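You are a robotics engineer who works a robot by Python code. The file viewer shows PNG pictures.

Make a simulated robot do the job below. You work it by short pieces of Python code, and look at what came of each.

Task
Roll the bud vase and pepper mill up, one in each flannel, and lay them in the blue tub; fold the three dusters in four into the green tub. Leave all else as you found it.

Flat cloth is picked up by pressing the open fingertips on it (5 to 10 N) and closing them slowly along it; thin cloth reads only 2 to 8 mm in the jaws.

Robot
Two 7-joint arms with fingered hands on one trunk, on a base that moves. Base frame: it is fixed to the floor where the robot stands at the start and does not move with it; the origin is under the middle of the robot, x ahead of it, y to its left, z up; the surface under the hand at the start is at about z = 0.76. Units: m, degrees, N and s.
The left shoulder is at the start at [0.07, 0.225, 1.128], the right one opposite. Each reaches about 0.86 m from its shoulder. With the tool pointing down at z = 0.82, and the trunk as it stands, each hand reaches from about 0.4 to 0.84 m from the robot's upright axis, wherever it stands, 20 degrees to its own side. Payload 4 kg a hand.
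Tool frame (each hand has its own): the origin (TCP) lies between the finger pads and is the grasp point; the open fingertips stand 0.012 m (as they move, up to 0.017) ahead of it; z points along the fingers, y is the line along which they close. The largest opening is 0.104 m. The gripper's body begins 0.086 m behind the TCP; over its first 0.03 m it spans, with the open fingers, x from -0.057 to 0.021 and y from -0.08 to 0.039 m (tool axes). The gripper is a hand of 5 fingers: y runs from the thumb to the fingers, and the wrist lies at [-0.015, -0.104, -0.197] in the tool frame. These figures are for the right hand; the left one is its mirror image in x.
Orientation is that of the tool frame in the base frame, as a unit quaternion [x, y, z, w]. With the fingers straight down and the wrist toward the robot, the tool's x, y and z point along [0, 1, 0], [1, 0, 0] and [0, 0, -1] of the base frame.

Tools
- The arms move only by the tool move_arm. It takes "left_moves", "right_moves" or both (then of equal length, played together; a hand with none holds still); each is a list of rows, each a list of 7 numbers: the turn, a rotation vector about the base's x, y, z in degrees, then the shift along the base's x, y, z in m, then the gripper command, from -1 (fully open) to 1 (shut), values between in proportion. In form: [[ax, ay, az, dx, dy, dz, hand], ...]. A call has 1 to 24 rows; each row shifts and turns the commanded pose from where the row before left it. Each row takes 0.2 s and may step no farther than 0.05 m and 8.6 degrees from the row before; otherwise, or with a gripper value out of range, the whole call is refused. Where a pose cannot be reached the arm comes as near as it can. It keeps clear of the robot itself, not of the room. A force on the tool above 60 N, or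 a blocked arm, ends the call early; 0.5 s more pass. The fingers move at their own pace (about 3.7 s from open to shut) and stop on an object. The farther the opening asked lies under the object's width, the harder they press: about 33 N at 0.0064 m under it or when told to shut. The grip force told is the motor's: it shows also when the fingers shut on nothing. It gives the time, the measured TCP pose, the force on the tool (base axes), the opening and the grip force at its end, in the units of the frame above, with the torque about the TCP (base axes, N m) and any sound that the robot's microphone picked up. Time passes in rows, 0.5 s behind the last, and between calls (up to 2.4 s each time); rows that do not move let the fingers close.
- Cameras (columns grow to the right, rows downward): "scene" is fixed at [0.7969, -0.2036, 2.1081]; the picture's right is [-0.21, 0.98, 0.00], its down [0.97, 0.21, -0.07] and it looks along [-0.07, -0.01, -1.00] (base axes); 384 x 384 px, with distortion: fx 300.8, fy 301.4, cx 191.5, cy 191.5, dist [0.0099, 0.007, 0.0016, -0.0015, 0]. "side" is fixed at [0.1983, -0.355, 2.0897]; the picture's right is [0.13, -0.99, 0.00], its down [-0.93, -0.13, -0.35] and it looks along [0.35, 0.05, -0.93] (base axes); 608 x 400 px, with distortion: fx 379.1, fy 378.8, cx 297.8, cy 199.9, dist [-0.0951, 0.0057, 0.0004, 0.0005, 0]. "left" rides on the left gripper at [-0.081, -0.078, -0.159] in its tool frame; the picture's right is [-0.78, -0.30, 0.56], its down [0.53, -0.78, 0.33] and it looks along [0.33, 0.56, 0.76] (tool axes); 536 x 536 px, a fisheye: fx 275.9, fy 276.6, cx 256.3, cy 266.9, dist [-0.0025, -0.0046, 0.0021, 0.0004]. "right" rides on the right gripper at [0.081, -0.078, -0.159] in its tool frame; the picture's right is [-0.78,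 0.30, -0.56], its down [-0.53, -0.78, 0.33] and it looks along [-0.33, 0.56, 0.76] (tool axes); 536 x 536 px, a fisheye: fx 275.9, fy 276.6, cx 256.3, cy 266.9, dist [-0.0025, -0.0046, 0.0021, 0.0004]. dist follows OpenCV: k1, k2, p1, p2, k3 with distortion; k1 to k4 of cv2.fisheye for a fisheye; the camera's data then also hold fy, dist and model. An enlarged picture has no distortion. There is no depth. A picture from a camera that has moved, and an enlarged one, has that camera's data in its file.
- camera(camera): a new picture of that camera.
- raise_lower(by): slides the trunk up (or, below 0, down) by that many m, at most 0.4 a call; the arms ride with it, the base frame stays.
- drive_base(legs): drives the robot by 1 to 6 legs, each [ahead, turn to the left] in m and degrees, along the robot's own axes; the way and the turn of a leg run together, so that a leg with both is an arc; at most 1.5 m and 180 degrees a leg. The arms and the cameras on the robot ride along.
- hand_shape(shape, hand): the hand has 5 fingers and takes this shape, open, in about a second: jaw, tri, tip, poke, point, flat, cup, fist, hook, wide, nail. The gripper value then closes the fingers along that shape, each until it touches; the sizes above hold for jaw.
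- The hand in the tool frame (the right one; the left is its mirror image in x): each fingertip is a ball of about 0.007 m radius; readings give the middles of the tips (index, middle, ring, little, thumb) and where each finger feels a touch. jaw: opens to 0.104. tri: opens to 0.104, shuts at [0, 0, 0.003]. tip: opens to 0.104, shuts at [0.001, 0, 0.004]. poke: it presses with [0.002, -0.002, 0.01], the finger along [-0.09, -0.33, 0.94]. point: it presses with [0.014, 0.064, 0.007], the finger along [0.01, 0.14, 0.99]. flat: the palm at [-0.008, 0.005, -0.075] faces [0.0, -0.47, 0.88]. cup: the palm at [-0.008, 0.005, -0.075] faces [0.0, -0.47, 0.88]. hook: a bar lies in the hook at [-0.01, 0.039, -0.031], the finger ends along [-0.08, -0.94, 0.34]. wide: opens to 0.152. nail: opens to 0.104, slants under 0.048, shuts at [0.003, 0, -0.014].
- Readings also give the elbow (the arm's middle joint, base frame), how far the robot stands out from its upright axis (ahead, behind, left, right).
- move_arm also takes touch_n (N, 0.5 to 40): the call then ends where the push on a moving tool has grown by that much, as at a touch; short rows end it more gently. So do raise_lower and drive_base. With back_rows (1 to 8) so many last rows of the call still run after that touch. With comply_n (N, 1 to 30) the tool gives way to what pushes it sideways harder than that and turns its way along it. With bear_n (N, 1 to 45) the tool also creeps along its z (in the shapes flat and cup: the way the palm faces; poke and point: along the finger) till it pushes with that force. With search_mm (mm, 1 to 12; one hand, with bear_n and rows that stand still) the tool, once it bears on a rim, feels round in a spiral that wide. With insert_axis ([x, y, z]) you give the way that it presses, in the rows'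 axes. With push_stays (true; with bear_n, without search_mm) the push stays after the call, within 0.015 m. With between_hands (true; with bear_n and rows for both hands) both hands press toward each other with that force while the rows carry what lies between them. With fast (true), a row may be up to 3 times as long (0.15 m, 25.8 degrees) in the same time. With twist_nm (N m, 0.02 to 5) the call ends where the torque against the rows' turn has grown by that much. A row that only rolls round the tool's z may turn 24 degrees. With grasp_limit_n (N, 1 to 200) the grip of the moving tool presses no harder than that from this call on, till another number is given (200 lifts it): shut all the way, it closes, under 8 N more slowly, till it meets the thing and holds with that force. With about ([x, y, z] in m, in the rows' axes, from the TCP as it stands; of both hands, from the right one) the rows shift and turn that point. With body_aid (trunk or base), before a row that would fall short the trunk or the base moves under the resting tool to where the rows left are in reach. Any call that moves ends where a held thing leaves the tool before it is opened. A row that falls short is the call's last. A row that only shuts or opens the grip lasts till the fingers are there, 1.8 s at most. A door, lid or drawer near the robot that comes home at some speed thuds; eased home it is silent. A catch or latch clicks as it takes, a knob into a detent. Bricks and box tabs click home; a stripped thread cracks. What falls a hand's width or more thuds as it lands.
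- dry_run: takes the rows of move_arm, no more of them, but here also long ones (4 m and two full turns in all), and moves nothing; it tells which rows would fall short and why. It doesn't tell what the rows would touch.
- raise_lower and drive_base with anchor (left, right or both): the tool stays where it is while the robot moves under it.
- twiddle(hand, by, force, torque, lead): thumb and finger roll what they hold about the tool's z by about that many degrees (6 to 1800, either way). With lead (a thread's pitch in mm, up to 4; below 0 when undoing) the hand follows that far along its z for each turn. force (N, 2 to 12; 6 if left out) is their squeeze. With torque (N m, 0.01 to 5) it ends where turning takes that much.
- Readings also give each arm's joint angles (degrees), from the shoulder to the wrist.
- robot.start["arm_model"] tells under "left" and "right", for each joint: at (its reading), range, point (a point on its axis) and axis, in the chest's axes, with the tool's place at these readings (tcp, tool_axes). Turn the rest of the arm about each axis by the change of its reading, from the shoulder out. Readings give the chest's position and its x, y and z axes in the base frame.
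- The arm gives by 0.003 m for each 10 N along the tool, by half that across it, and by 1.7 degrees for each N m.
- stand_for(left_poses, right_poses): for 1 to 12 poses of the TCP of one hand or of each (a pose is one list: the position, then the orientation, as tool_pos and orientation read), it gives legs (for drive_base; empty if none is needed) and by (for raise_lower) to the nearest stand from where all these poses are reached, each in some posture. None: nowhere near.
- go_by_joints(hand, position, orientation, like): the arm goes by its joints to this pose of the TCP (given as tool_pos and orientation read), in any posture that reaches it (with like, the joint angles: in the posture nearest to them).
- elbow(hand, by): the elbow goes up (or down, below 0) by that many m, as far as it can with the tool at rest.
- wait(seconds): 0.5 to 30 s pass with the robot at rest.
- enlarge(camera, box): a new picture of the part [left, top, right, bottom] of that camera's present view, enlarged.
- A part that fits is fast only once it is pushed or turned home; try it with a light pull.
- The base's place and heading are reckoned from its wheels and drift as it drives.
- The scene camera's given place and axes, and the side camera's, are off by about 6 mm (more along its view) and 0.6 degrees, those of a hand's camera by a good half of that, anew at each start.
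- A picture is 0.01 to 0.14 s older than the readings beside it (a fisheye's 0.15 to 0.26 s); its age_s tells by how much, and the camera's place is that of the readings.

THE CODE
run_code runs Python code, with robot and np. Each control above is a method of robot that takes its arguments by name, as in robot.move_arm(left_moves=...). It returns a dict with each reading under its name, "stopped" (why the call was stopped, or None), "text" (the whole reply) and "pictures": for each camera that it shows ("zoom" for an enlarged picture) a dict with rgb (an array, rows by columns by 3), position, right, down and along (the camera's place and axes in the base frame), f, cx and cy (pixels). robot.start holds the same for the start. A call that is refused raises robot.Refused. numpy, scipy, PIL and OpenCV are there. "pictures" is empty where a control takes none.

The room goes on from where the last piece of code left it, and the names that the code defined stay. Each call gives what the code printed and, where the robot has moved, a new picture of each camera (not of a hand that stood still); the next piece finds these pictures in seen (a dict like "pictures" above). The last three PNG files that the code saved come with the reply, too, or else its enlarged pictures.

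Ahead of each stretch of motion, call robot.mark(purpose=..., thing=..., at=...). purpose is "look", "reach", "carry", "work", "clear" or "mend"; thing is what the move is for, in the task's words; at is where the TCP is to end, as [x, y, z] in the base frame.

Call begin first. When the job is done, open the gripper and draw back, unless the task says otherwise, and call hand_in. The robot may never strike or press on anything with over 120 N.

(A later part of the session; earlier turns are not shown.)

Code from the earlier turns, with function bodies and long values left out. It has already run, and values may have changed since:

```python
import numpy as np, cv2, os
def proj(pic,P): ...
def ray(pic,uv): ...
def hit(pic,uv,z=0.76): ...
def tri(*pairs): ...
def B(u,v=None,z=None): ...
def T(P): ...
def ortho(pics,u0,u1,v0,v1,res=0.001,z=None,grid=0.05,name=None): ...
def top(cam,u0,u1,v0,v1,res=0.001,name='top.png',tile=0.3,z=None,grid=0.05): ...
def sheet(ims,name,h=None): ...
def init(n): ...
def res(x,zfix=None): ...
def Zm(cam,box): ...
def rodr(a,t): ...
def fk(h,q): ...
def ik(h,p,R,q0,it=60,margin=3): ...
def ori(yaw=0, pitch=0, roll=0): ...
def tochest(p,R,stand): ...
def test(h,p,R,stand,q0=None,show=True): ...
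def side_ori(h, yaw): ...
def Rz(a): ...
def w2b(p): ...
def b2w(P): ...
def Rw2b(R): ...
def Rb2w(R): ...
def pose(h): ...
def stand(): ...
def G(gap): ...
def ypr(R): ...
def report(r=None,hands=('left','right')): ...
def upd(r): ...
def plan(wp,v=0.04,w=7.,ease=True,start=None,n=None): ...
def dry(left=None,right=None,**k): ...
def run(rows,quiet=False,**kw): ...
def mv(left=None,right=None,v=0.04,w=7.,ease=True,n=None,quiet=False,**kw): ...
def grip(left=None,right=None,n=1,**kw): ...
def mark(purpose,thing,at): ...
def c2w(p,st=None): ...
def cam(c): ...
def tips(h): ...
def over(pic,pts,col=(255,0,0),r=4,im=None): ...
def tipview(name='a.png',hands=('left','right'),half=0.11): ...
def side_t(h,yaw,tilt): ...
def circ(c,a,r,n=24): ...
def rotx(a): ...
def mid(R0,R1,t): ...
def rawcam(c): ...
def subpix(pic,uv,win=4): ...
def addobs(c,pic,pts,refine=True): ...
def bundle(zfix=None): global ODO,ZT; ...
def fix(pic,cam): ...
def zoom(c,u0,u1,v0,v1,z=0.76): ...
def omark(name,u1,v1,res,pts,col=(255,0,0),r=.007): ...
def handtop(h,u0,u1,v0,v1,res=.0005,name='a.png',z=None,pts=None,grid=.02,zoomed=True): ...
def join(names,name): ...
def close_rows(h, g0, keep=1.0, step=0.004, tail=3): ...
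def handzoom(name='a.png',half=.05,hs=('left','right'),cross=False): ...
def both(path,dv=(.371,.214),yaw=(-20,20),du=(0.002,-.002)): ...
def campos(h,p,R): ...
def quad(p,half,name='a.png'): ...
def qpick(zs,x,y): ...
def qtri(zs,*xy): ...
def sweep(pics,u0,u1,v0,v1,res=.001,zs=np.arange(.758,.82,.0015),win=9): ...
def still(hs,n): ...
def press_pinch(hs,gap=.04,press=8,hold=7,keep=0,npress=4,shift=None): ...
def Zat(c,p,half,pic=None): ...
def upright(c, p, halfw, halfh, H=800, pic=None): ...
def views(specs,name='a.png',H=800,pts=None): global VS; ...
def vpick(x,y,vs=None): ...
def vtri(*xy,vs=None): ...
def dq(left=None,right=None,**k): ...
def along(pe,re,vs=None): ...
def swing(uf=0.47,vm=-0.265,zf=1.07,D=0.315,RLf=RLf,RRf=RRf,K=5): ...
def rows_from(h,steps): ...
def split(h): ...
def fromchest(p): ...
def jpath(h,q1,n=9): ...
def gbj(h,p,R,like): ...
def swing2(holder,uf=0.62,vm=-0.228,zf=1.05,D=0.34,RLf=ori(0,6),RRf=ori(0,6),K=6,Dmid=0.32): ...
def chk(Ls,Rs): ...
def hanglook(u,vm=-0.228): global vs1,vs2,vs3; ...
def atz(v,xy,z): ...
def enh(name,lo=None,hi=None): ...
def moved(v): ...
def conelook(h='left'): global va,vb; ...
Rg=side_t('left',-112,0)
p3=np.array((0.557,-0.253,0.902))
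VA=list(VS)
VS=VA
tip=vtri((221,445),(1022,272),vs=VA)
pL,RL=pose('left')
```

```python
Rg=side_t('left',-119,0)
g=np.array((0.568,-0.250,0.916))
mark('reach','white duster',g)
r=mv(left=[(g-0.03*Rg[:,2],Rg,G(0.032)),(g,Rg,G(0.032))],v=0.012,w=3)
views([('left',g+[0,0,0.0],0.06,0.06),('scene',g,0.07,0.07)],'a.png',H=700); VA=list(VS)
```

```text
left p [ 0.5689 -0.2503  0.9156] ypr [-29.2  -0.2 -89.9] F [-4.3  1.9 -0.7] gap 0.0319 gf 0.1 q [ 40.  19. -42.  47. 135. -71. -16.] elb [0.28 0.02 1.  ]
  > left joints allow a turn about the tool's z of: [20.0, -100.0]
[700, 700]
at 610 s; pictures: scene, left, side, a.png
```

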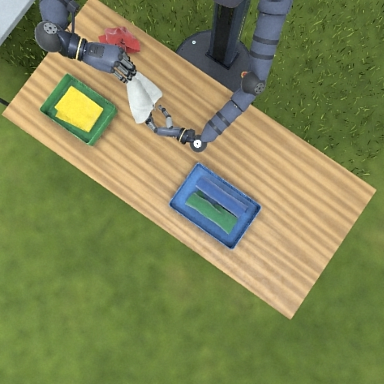

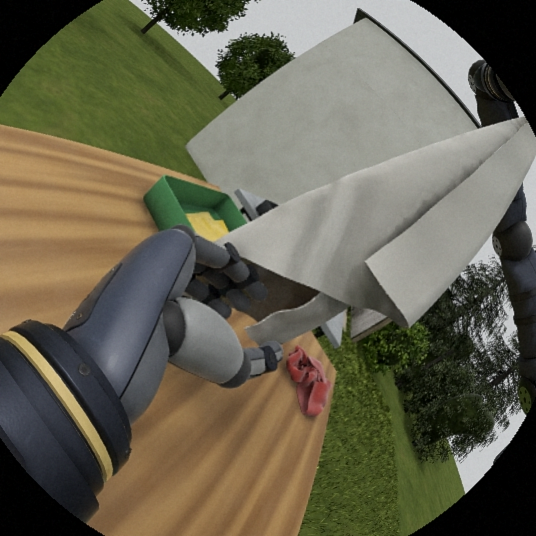

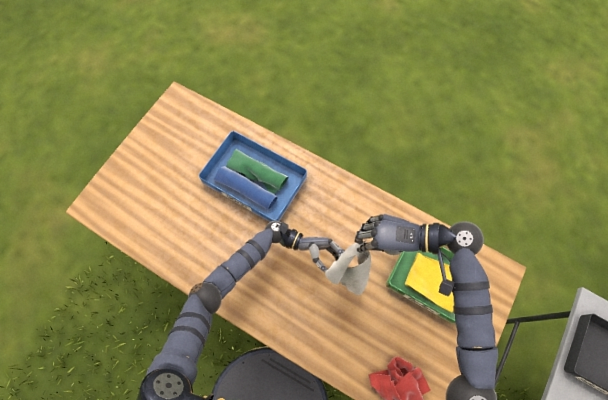

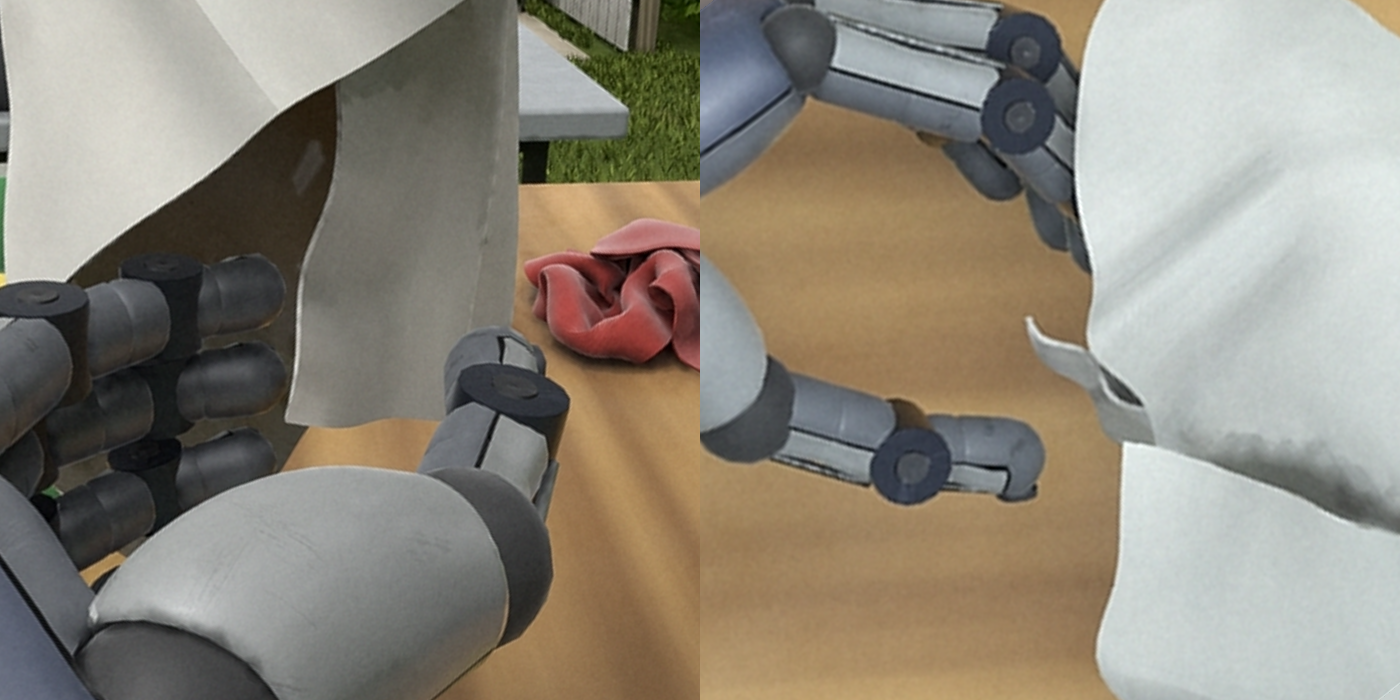

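```python
views([('left',g+[0,0,0.0],0.06,0.06),('scene',g,0.07,0.07)],'a.png',H=700); VA=list(VS)
tip=vtri((286,420),(1030,317),vs=VA)
pL,RL=pose('left'); print('tip',RL.T@(tip-pL))
th=vtri((490,365),(1012,452),vs=VA); print('thumb',RL.T@(th-pL), RL.T@(tips('left')[4]-pL))
```

```text
[700, 700]
[ 0.5759 -0.2488  0.9043] [0.0034 0.0034]
tip [ 0.0113  0.0055 -0.0047]
[ 0.5463 -0.2421  0.916 ] [0.0012 0.0012]
thumb [-0.0003 -0.0237  0.0039] [-0.0002 -0.0242  0.0028]
at 613 s; pictures: a.png
```

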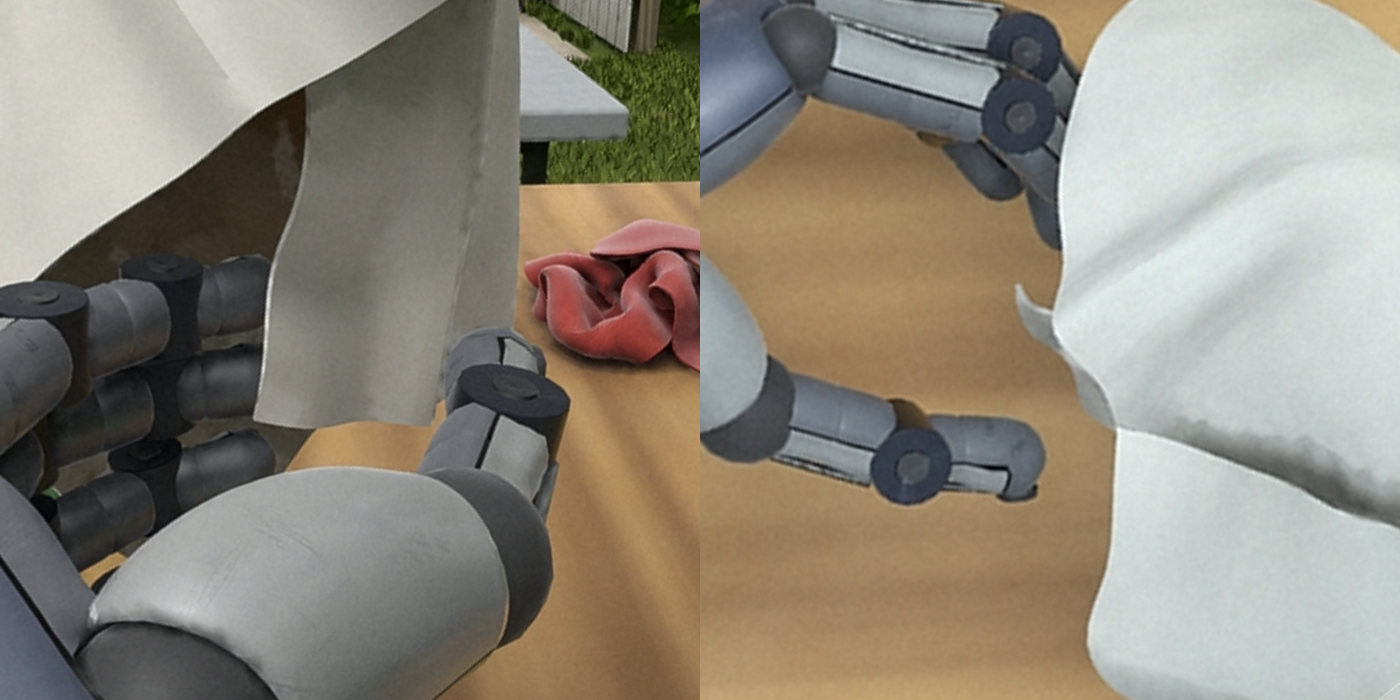

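```python
tip=vtri((254,420),(1018,285),vs=VA); print('tip',RL.T@(tip-pL))
g2=pL+0.005*RL[:,2]+np.array((0,0,0.004))+0.002*RL[:,1]
mark('reach','white duster',g2)
r=mv(left=[(g2,RL,G(0.028))],n=2,quiet=True)
r=run({'left':close_rows('left',0.028,keep=0,step=.004)},grasp_limit_n=12)
views([('left',g2,0.06,0.06),('scene',g2,0.07,0.07)],'a.png',H=700); VA=list(VS)
```

```text
[ 0.5821 -0.2459  0.9059] [0.0026 0.0026]
tip [ 0.0097  0.0094 -0.0102]
left p [ 0.5677 -0.2556  0.9199] ypr [-29.2  -0.1 -90.2] F [-3.9  1.4  1.2] gap 0.0000 gf 11.7 q [ 41.  20. -44.  48. 137. -69. -16.] elb [0.28 0.02 1.  ]
  > left joints allow a turn about the tool's z of: [20.0, -100.0]
[700, 700]
at 619 s; pictures: scene, left, side, a.png
```

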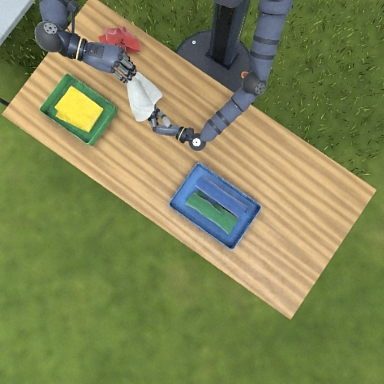

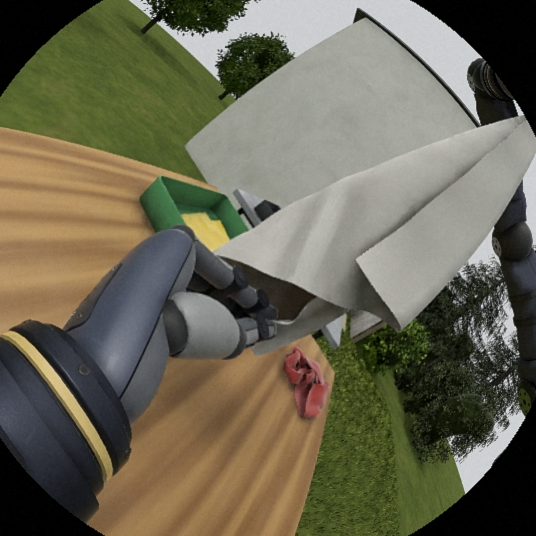

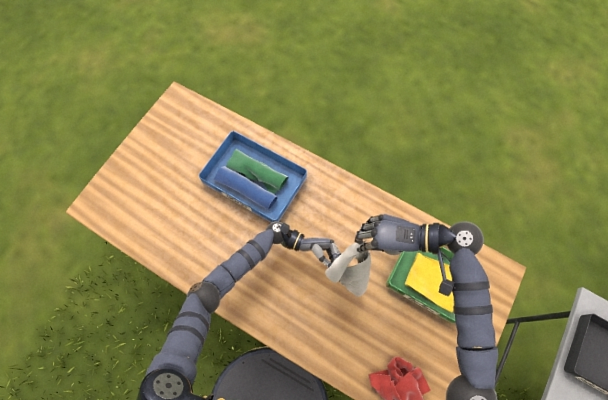

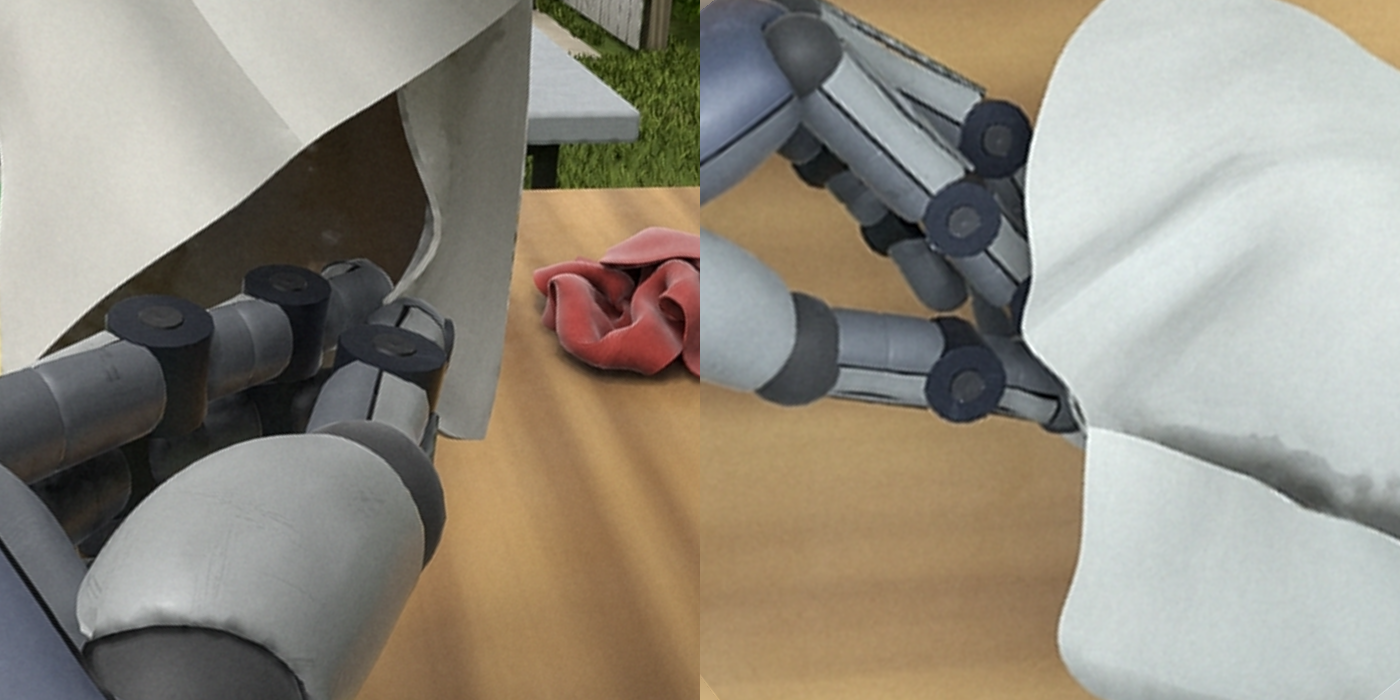

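```python
Ls,Rs=swing2('right',uf=0.615,D=0.338)
for l,r_ in zip(Ls,Rs): print(l[0].round(3),r_[0].round(3),np.linalg.norm(l[0]-r_[0]).round(3))
chk(Ls,Rs)
print(dq(Ls,Rs))
```

```text
[ 0.575 -0.21   0.937] [ 0.582 -0.312  1.24 ] 0.321
[ 0.583 -0.168  0.972] [ 0.589 -0.341  1.24 ] 0.32
[ 0.591 -0.131  1.004] [ 0.596 -0.365  1.222] 0.32
[ 0.599 -0.101  1.021] [ 0.602 -0.382  1.174] 0.32
[ 0.607 -0.076  1.035] [ 0.609 -0.394  1.116] 0.328
[ 0.615 -0.059  1.05 ] [ 0.615 -0.397  1.05 ] 0.338
[ 0.58 -0.21  0.94] [ 0.58 -0.31  1.24] twist -116 cam 0.50 edge in tools [-1.   0.1  0. ] [-0.1 -0.1  1. ] err 0.000 0.000 [106.  31. -92.  69. -25.  65. 121.]
[ 0.58 -0.17  0.97] [ 0.59 -0.34  1.24] twist -91 cam 0.47 edge in tools [-1.   0.1  0. ] [0.1 0.1 1. ] err 0.000 0.000 [ 116.   39. -103.   82.  -30.   49.  138.]
[ 0.59 -0.13  1.  ] [ 0.6  -0.37  1.22] twist -64 cam 0.41 edge in tools [-1.   0.1  0. ] [0.3 0.3 0.9] err 0.000 0.000 [ 133.   38. -127.   92.  -30.   32.  154.]
[ 0.6  -0.1   1.02] [ 0.6  -0.38  1.17] twist -36 cam 0.34 edge in tools [-1.   0.1  0. ] [0.7 0.4 0.7] err 0.000 0.132 [ 148.   24. -144.  103.  -15.   12.  161.]
[ 0.61 -0.08  1.03] [ 0.61 -0.39  1.12] twist -13 cam 0.26 edge in tools [-1.   0.1  0. ] [0.9 0.2 0.3] err 0.000 0.000 [ 122.   38. -120.  106.   71.  -44.   66.]
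[ 0.62 -0.06  1.05] [ 0.62 -0.4   1.05] twist 0 cam 0.18 edge in tools [-1.  0. -0.] [1. 0. 0.] err 0.000 0.000 [ 93.  35. -93. 105.  51. -76.  77.]
18 rows: right hand would fall short: row 14, 15, 16, 17, 18 (row 14: joint 5, 7 at its end (1 is at the shoulder); short by 0.019 m and 7.0 degrees; another posture of the arm reaches the last pose; with body_aid the robot looks for a place from which the row
False
at 619 s; pictures: scene, side
```

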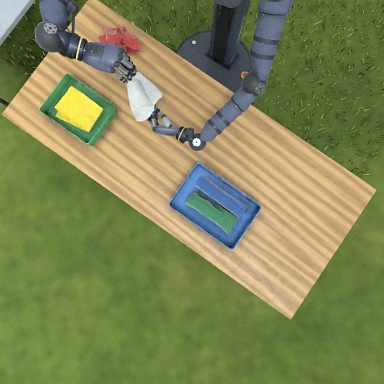

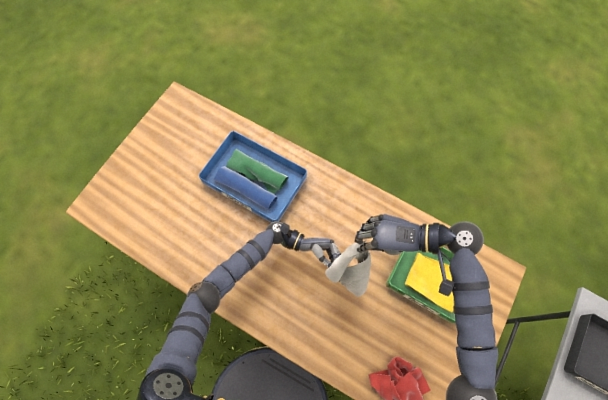

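```python
jpath('right',np.array([93,35,-93,105,51,-76,77.]))
Rp=[r_[0] for r_ in Rs]
for name,Ro in dict(a=[(94,42,0),(72,52,0),(48,52,0),(26,42,0),(10,24,0),(0,6,0)],b=[(92,40,-4),(70,46,-8),(46,44,-8),(26,34,-5),(10,20,-2),(0,6,0)]).items():
    Rs2=[(p,ori(*o),1) for p,o in zip(Rp,Ro)]
    print(name); chk(Ls,Rs2); print(dq(Ls,Rs2))
```

```text
0.00 tcp [ 0.58 -0.28  1.24] z [-0.2  0.5 -0.9] wrist [ 0.66 -0.45  1.36] elb [ 0.4  -0.61  1.3 ] cam [ 0.56 -0.45  1.34]
0.12 tcp [ 0.6  -0.23  1.26] z [-0.1  0.7 -0.7] wrist [ 0.65 -0.44  1.34] elb [ 0.4  -0.62  1.3 ] cam [ 0.55 -0.41  1.32]
0.25 tcp [ 0.63 -0.21  1.28] z [ 0.1  0.8 -0.6] wrist [ 0.63 -0.43  1.32] elb [ 0.4  -0.63  1.29] cam [ 0.54 -0.38  1.31]
0.38 tcp [ 0.67 -0.21  1.29] z [ 0.2  0.8 -0.5] wrist [ 0.61 -0.42  1.3 ] elb [ 0.39 -0.64  1.28] cam [ 0.54 -0.35  1.31]
0.50 tcp [ 0.7  -0.22  1.27] z [ 0.4  0.8 -0.5] wrist [ 0.59 -0.42  1.29] elb [ 0.39 -0.65  1.27] cam [ 0.54 -0.33  1.31]
0.62 tcp [ 0.71 -0.25  1.22] z [ 0.4  0.6 -0.6] wrist [ 0.57 -0.41  1.27] elb [ 0.39 -0.66  1.26] cam [ 0.54 -0.31  1.29]
0.75 tcp [ 0.71 -0.29  1.16] z [ 0.4  0.5 -0.8] wrist [ 0.54 -0.41  1.26] elb [ 0.38 -0.67  1.26] cam [ 0.54 -0.3   1.27]
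0.88 tcp [ 0.67 -0.34  1.1 ] z [ 0.3  0.2 -0.9] wrist [ 0.52 -0.41  1.24] elb [ 0.38 -0.69  1.25] cam [ 0.54 -0.3   1.24]
1.00 tcp [ 0.61 -0.39  1.05] z [ 0.1  0.  -1. ] wrist [ 0.49 -0.41  1.23] elb [ 0.37 -0.7   1.24] cam [ 0.52 -0.31  1.2 ]
a
[ 0.58 -0.21  0.94] [ 0.58 -0.31  1.24] twist -118 cam 0.49 edge in tools [-1.   0.1  0. ] [ 0.  -0.4  0.9] err 0.000 0.000 [ 97.  36. -86.  74. -16.  57. 109.]
[ 0.58 -0.17  0.97] [ 0.59 -0.34  1.24] twist -97 cam 0.46 edge in tools [-1.   0.1  0. ] [ 0.2 -0.3  0.9] err 0.000 0.000 [ 95.  51. -87.  97. -12.  25. 106.]
[ 0.59 -0.13  1.  ] [ 0.6  -0.37  1.22] twist -77 cam 0.40 edge in tools [-1.   0.1  0. ] [ 0.5 -0.2  0.8] err 0.000 0.000 [100.  58. -96. 115.  11. -11.  85.]
[ 0.6  -0.1   1.02] [ 0.6  -0.38  1.17] twist -53 cam 0.32 edge in tools [-1.   0.1  0. ] [ 0.8 -0.   0.6] err 0.000 0.000 [ 87.  53. -82. 123.  22. -49.  72.]
[ 0.61 -0.08  1.03] [ 0.61 -0.39  1.12] twist -25 cam 0.24 edge in tools [-1.   0.1  0. ] [1.  0.  0.3] err 0.000 0.000 [ 86.  43. -80. 117.  34. -74.  71.]
[ 0.62 -0.06  1.05] [ 0.62 -0.4   1.05] twist 0 cam 0.18 edge in tools [-1.  0. -0.] [1. 0. 0.] err 0.000 0.000 [ 87.  35. -85. 105.  48. -80.  73.]
22 rows: every row is in reach
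True
b
[ 0.58 -0.21  0.94] [ 0.58 -0.31  1.24] twist -116 cam 0.49 edge in tools [-1.   0.1  0. ] [ 0.1 -0.4  0.9] err 0.000 0.000 [100.  39. -88.  80. -19.  50. 111.]
[ 0.58 -0.17  0.97] [ 0.59 -0.34  1.24] twist -94 cam 0.45 edge in tools [-1.   0.1  0. ] [ 0.3 -0.3  0.9] err 0.000 0.000 [ 111.   52. -104.  104.  -17.   13.  113.]
[ 0.59 -0.13  1.  ] [ 0.6  -0.37  1.22] twist -71 cam 0.38 edge in tools [-1.   0.1  0. ] [ 0.6 -0.1  0.8] err 0.000 0.000 [107.  55. -98. 119.  31. -27.  66.]
[ 0.6  -0.1   1.02] [ 0.6  -0.38  1.17] twist -47 cam 0.30 edge in tools [-1.   0.1  0. ] [0.8 0.  0.5] err 0.000 0.000 [ 91.  48. -81. 121.  33. -59.  64.]
[ 0.61 -0.08  1.03] [ 0.61 -0.39  1.12] twist -21 cam 0.23 edge in tools [-1.   0.1  0. ] [1.  0.1 0.3] err 0.000 0.000 [ 89.  41. -82. 115.  39. -76.  69.]
[ 0.62 -0.06  1.05] [ 0.62 -0.4   1.05] twist 0 cam 0.18 edge in tools [-1.  0. -0.] [1. 0. 0.] err 0.000 0.000 [ 88.  35. -86. 105.  48. -80.  74.]
21 rows: every row is in reach
True
at 619 s; pictures: scene, side
```

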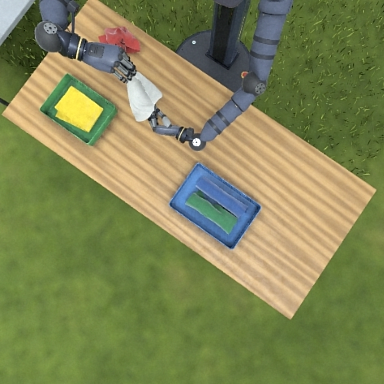

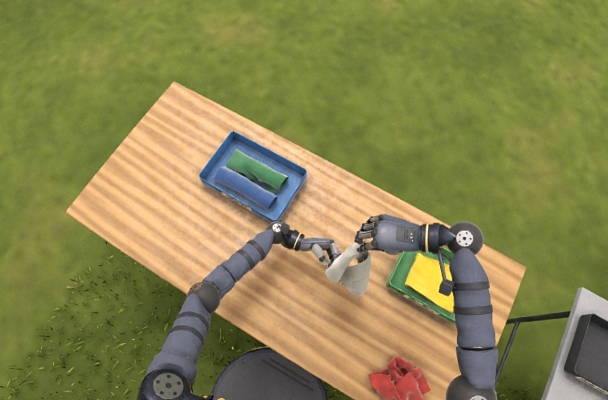

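```python
Ro=[(92,40,-4),(70,47,-7),(46,45,-7),(26,34,-5),(10,20,-2),(0,6,0)]
dz=[0.005,0.012,0.015,0.015,0.012,0.0]
Rs2=[(p+[0,0,d],ori(*o),1) for p,o,d in zip(Rp,Ro,dz)]
Ls2=[(l[0]+[0,0,d],l[1],1) for l,d in zip(Ls,dz)]
if dq(Ls2,Rs2):
    mark('work','white duster',Rs2[-1][0])
    r=mv(left=Ls2,right=Rs2,v=0.022,w=5)
```

```text
21 rows: every row is in reach
left p [ 0.6151 -0.0591  1.05  ] ypr [0.2 5.8 0.1] F [-3.4  0.3 -0.6] gap 0.0000 gf 12.6 q [ 76.  52. -70. 105.  51. -72.  51.] elb [0.27 0.17 1.18]
right p [ 0.6144 -0.3975  1.0498] ypr [-0.   6.   0.1] F [ 0.   0.2 -0.3] gap 0.0000 gf 12.4 q [ 118.   28. -124.  104.   62.  -57.   91.] elb [ 0.36 -0.67  1.36]
  > left joints allow a turn about the tool's z of: [180.0, -150.0]
  > right joints allow a turn about the tool's z of: [130.0, -40.0]
at 627 s; pictures: scene, right, left, side
```

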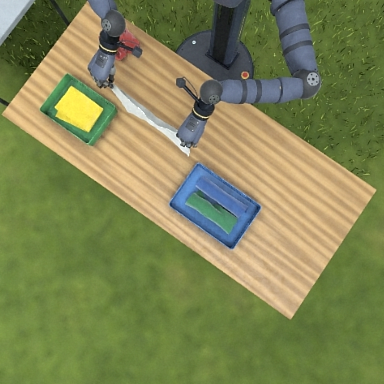

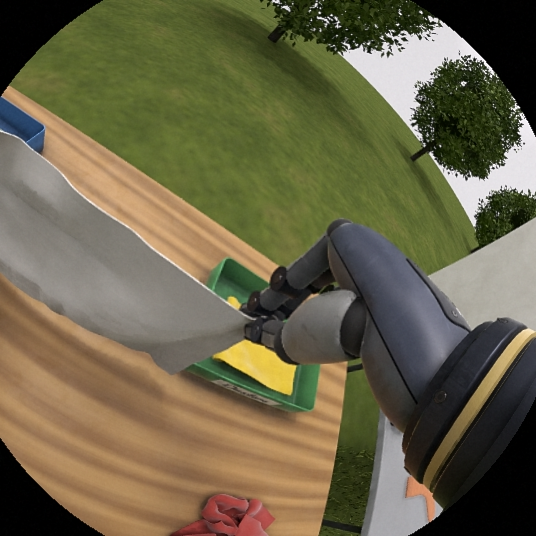

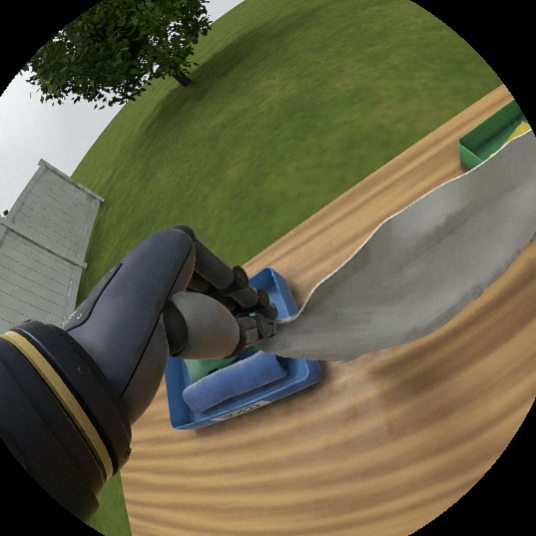

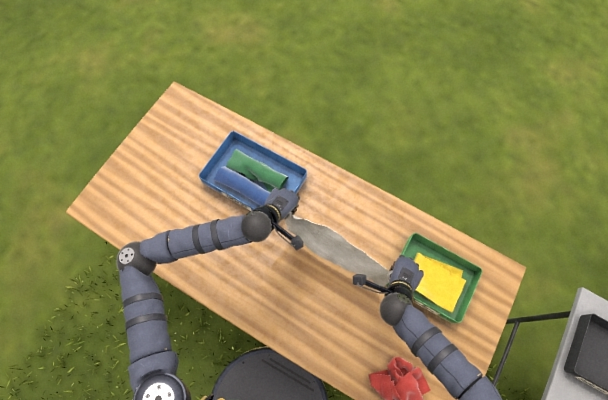

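```python
hanglook(0.615)
```

```text
[1125]
[1125]
[642, 642]
at 628 s; pictures: a.png, b.png, c.png
```

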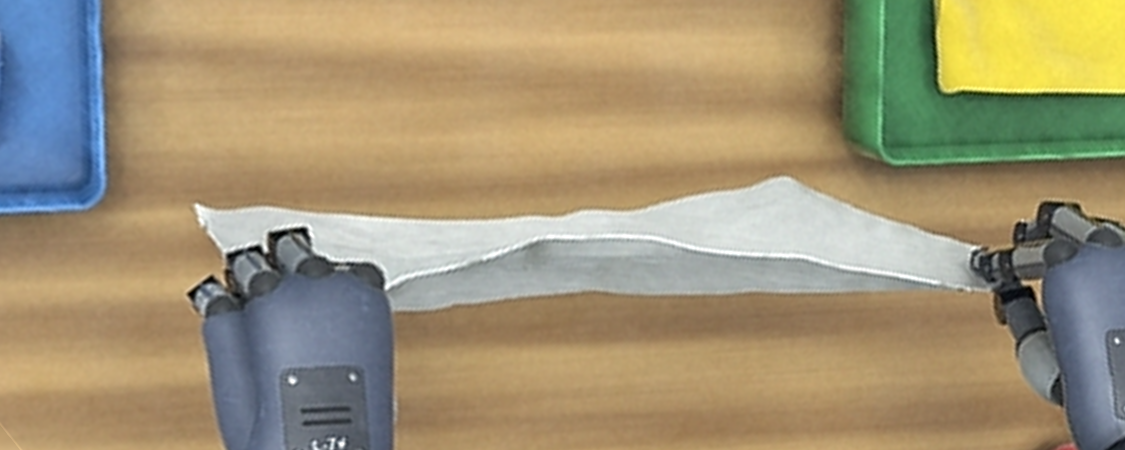

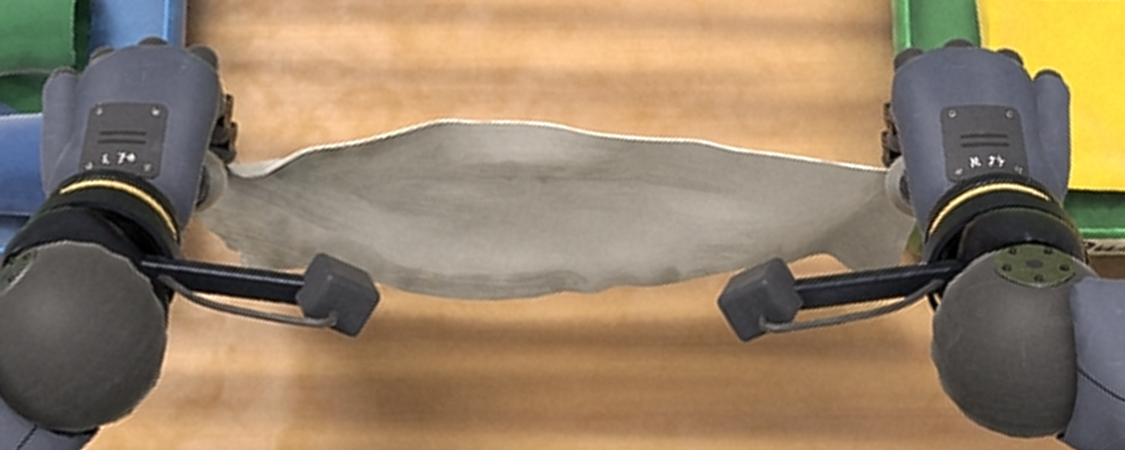

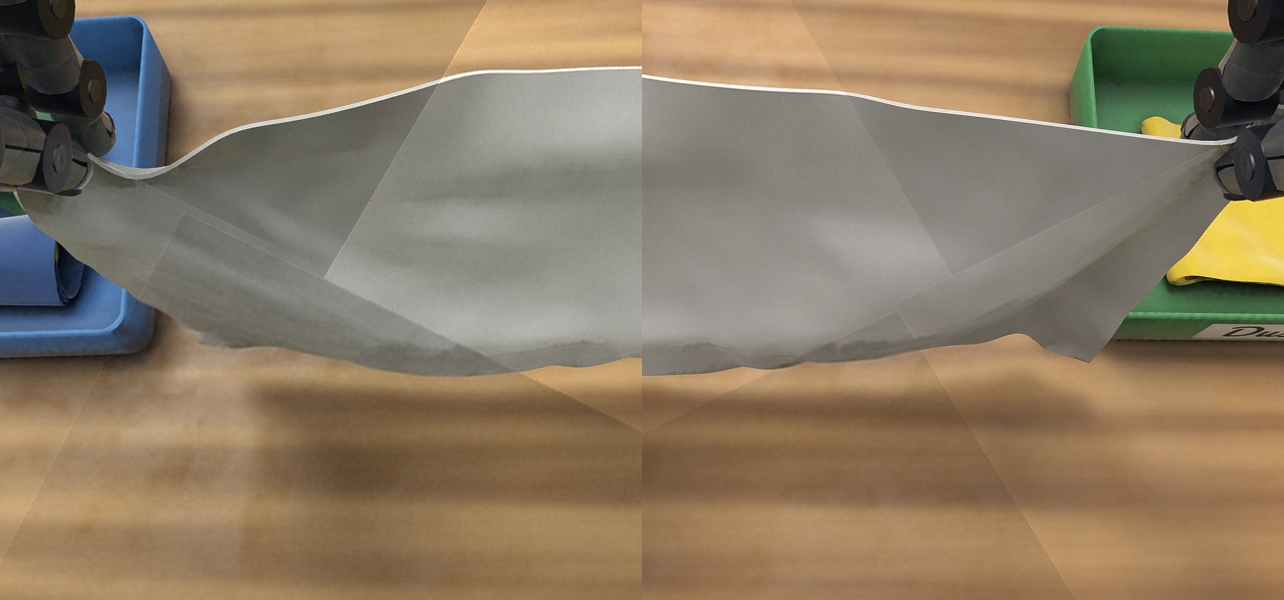

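```python
c=(0.625,-0.38,0.82)
views([('right',c,0.08,0.08),('left',c,0.08,0.08)],'a.png',H=600); VA=list(VS)
views([('side',c,0.08,0.08),('scene',c,0.08,0.08)],'b.png',H=600); VB=list(VS)
c=(0.625,-0.06,0.82)
views([('right',c,0.08,0.08),('left',c,0.08,0.08),('scene',c,0.08,0.08)],'c.png',H=500); VC=list(VS)
```

```text
[600, 600]
[600, 600]
[500, 500, 500]
at 628 s; pictures: a.png, b.png, c.png
```

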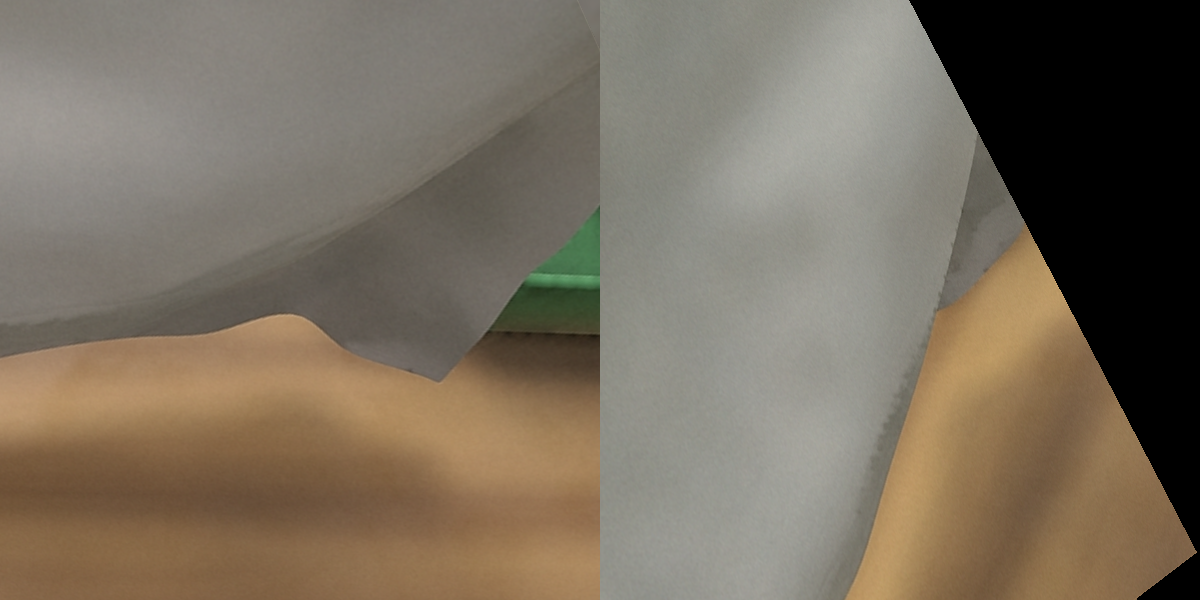

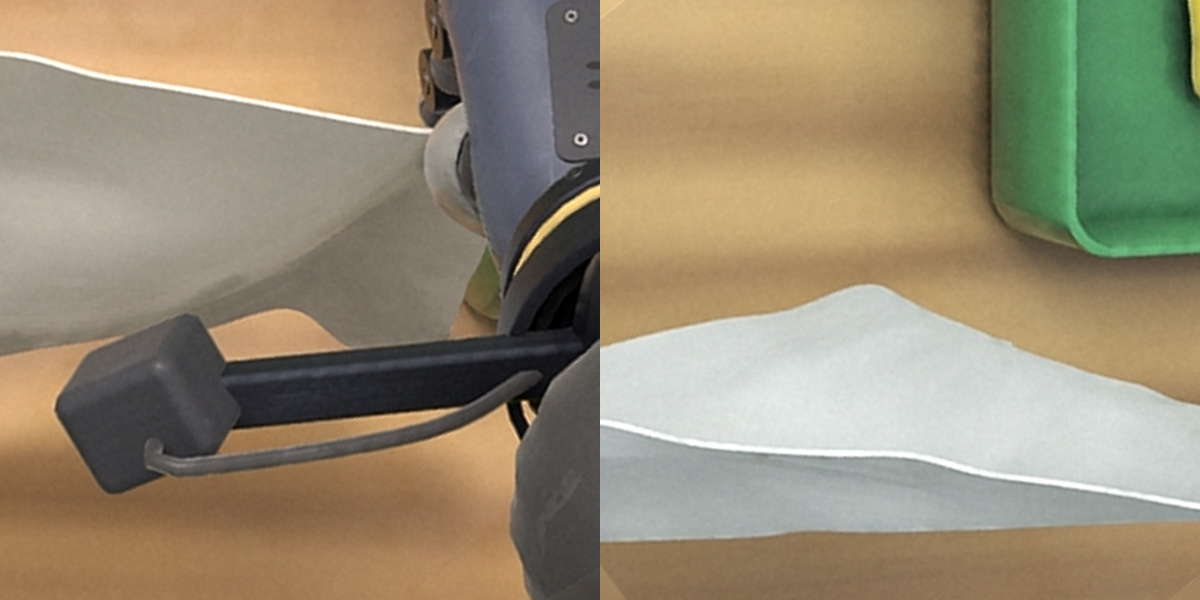

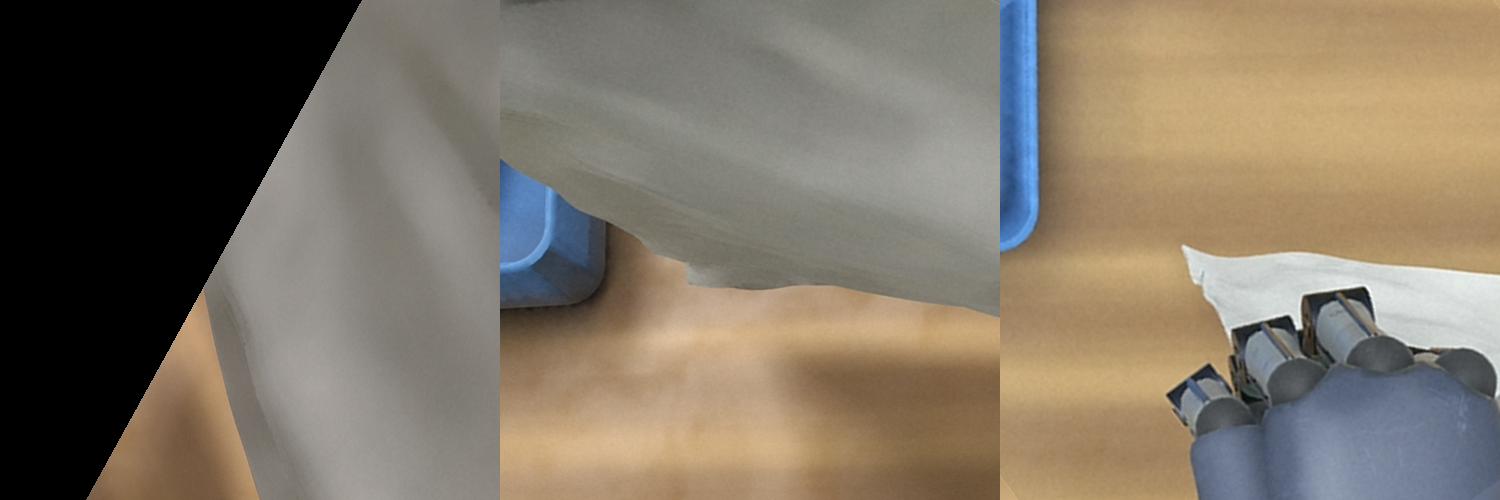

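```python
print('bend');vtri((290,314),(870,284),vs=[VA[0],VB[1]])
print('C2');vtri((440,382),(1011,346),vs=[VA[0],VB[1]])
print('C4');vtri((189,285),(682,245),vs=[VC[1],VC[2]])
```

```text
bend
[ 0.6266 -0.3806  0.7976] [0.0006 0.0006]
C2
[ 0.608  -0.4222  0.7993] [0.0016 0.0016]
C4
[ 0.6216 -0.0378  0.8016] [0.0038 0.0038]
at 628 s; pictures: none, as the robot has not moved
```

```python
W=[(0.595,1.015,6),(0.545,0.987,10),(0.495,0.957,14),(0.45,0.917,16),(0.415,0.875,16)]
vL,vR=-0.056,-0.401
Ls=[(np.array((u,vL,z)),ori(0,p,0),1) for u,z,p in W]; Rs=[(np.array((u,vR,z)),ori(0,p,0),1) for u,z,p in W]
if dq(Ls,Rs):
    mark('work','white duster',Rs[-1][0])
    r=mv(left=Ls,right=Rs,v=0.017)
    top('scene',0.33,0.68,-0.50,0.03,name='a.png'); top('side',0.33,0.68,-0.50,0.03,name='b.png')
```

```text
9 rows: every row is in reach
left p [ 0.4151 -0.0562  0.8751] ypr [-0.4 16.   0.2] F [-1.5 -0.3  0.4] gap 0.0000 gf 11.8 q [ 41.  72. -85. 137.  -8. -63.  91.] elb [0.14 0.23 1.14]
right p [ 0.4155 -0.4015  0.8755] ypr [ 0.1 15.9 -0.2] F [ 0.8  1.2 -0.9] gap 0.0000 gf 12.5 q [  80.   30. -128.  134.    6.  -96.  124.] elb [ 0.38 -0.67  1.17]
  > left joints allow a turn about the tool's z of: [40.0, -60.0]
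  > right joints allow a turn about the tool's z of: [50.0, -90.0]
at 632 s; pictures: scene, right, left, side, a.png, b.png
```

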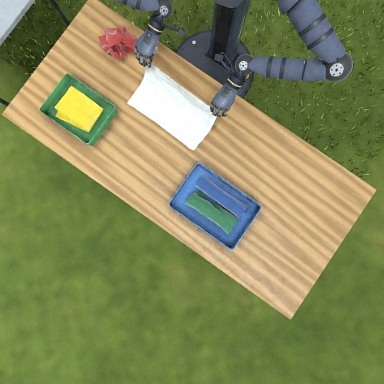

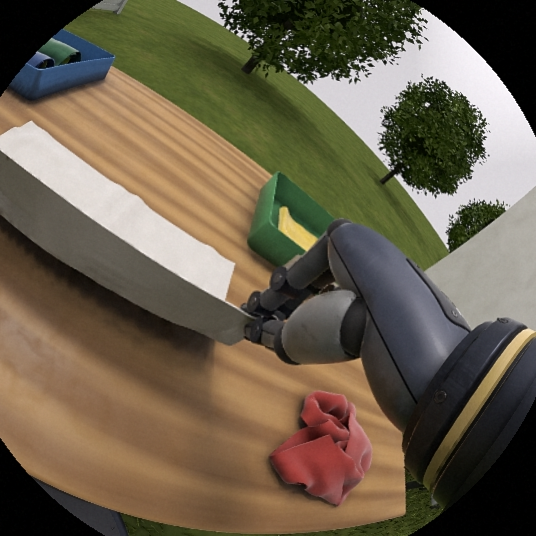

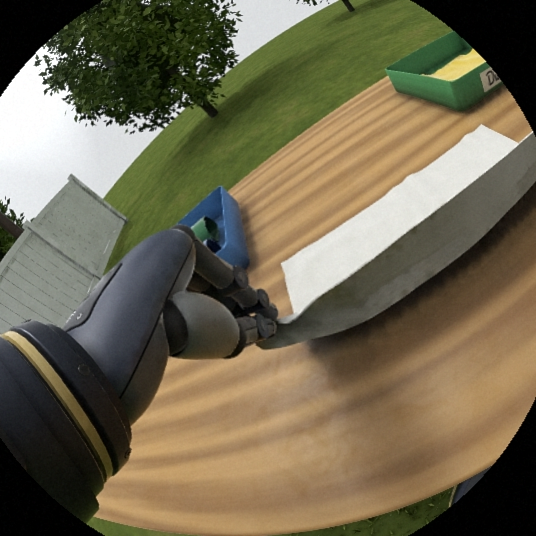

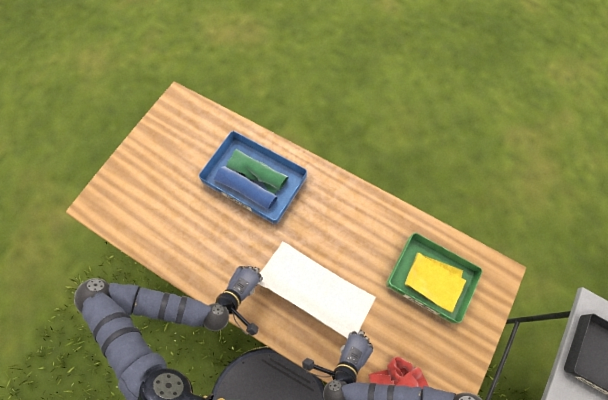

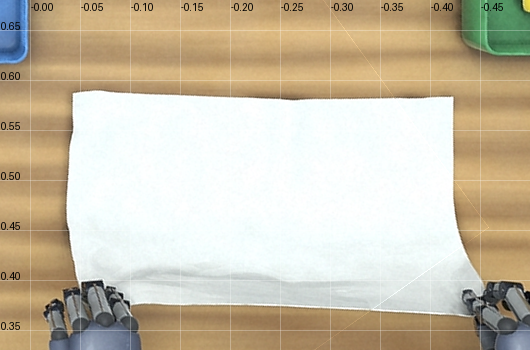

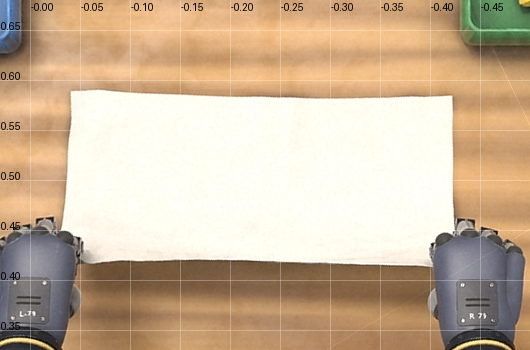

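```python
W=[(0.465,0.866,6),(0.516,0.842,-6),(0.552,0.812,-16),(0.560,0.786,-22)]
vL,vR=-0.058,-0.403
Ls=[(np.array((u+0.002*(i+1),vL,z)),ori(0,p,0),1) for i,(u,z,p) in enumerate(W)]; Rs=[(np.array((u,vR,z)),ori(0,p,0),1) for u,z,p in W]
if dq(Ls,Rs):
    mark('work','white duster',Rs[-1][0])
    r=mv(left=Ls,right=Rs,v=0.017,w=5)
    top('scene',0.38,0.66,-0.50,0.03,name='a.png',res=0.0005); top('side',0.38,0.66,-0.50,0.03,name='b.png',res=0.0005)
    views([('left',pose('left')[0],0.06,0.06),('right',pose('right')[0],0.06,0.06)],'c.png',H=600)
```

```text
7 rows: every row is in reach
left p [ 0.5681 -0.0578  0.7856] ypr [  0.3 -21.9  -0.2] F [-0.1 -0.   1.5] gap 0.0000 gf 11.4 q [ 61.  40. -83.  77.  61. -62.  41.] elb [0.3  0.12 1.1 ]
right p [ 0.5601 -0.4024  0.7856] ypr [  0.1 -22.1   0.1] F [ 0.1 -1.1 -0.5] gap 0.0000 gf 12.2 q [  82.   23. -119.   80.   71.  -51.   71.] elb [ 0.39 -0.64  1.18]
  > left joints allow a turn about the tool's z of: [80.0, -100.0]
  > right joints allow a turn about the tool's z of: [90.0, -90.0]
[600, 600]
at 636 s; pictures: scene, right, left, side, a.png, b.png, c.png
```

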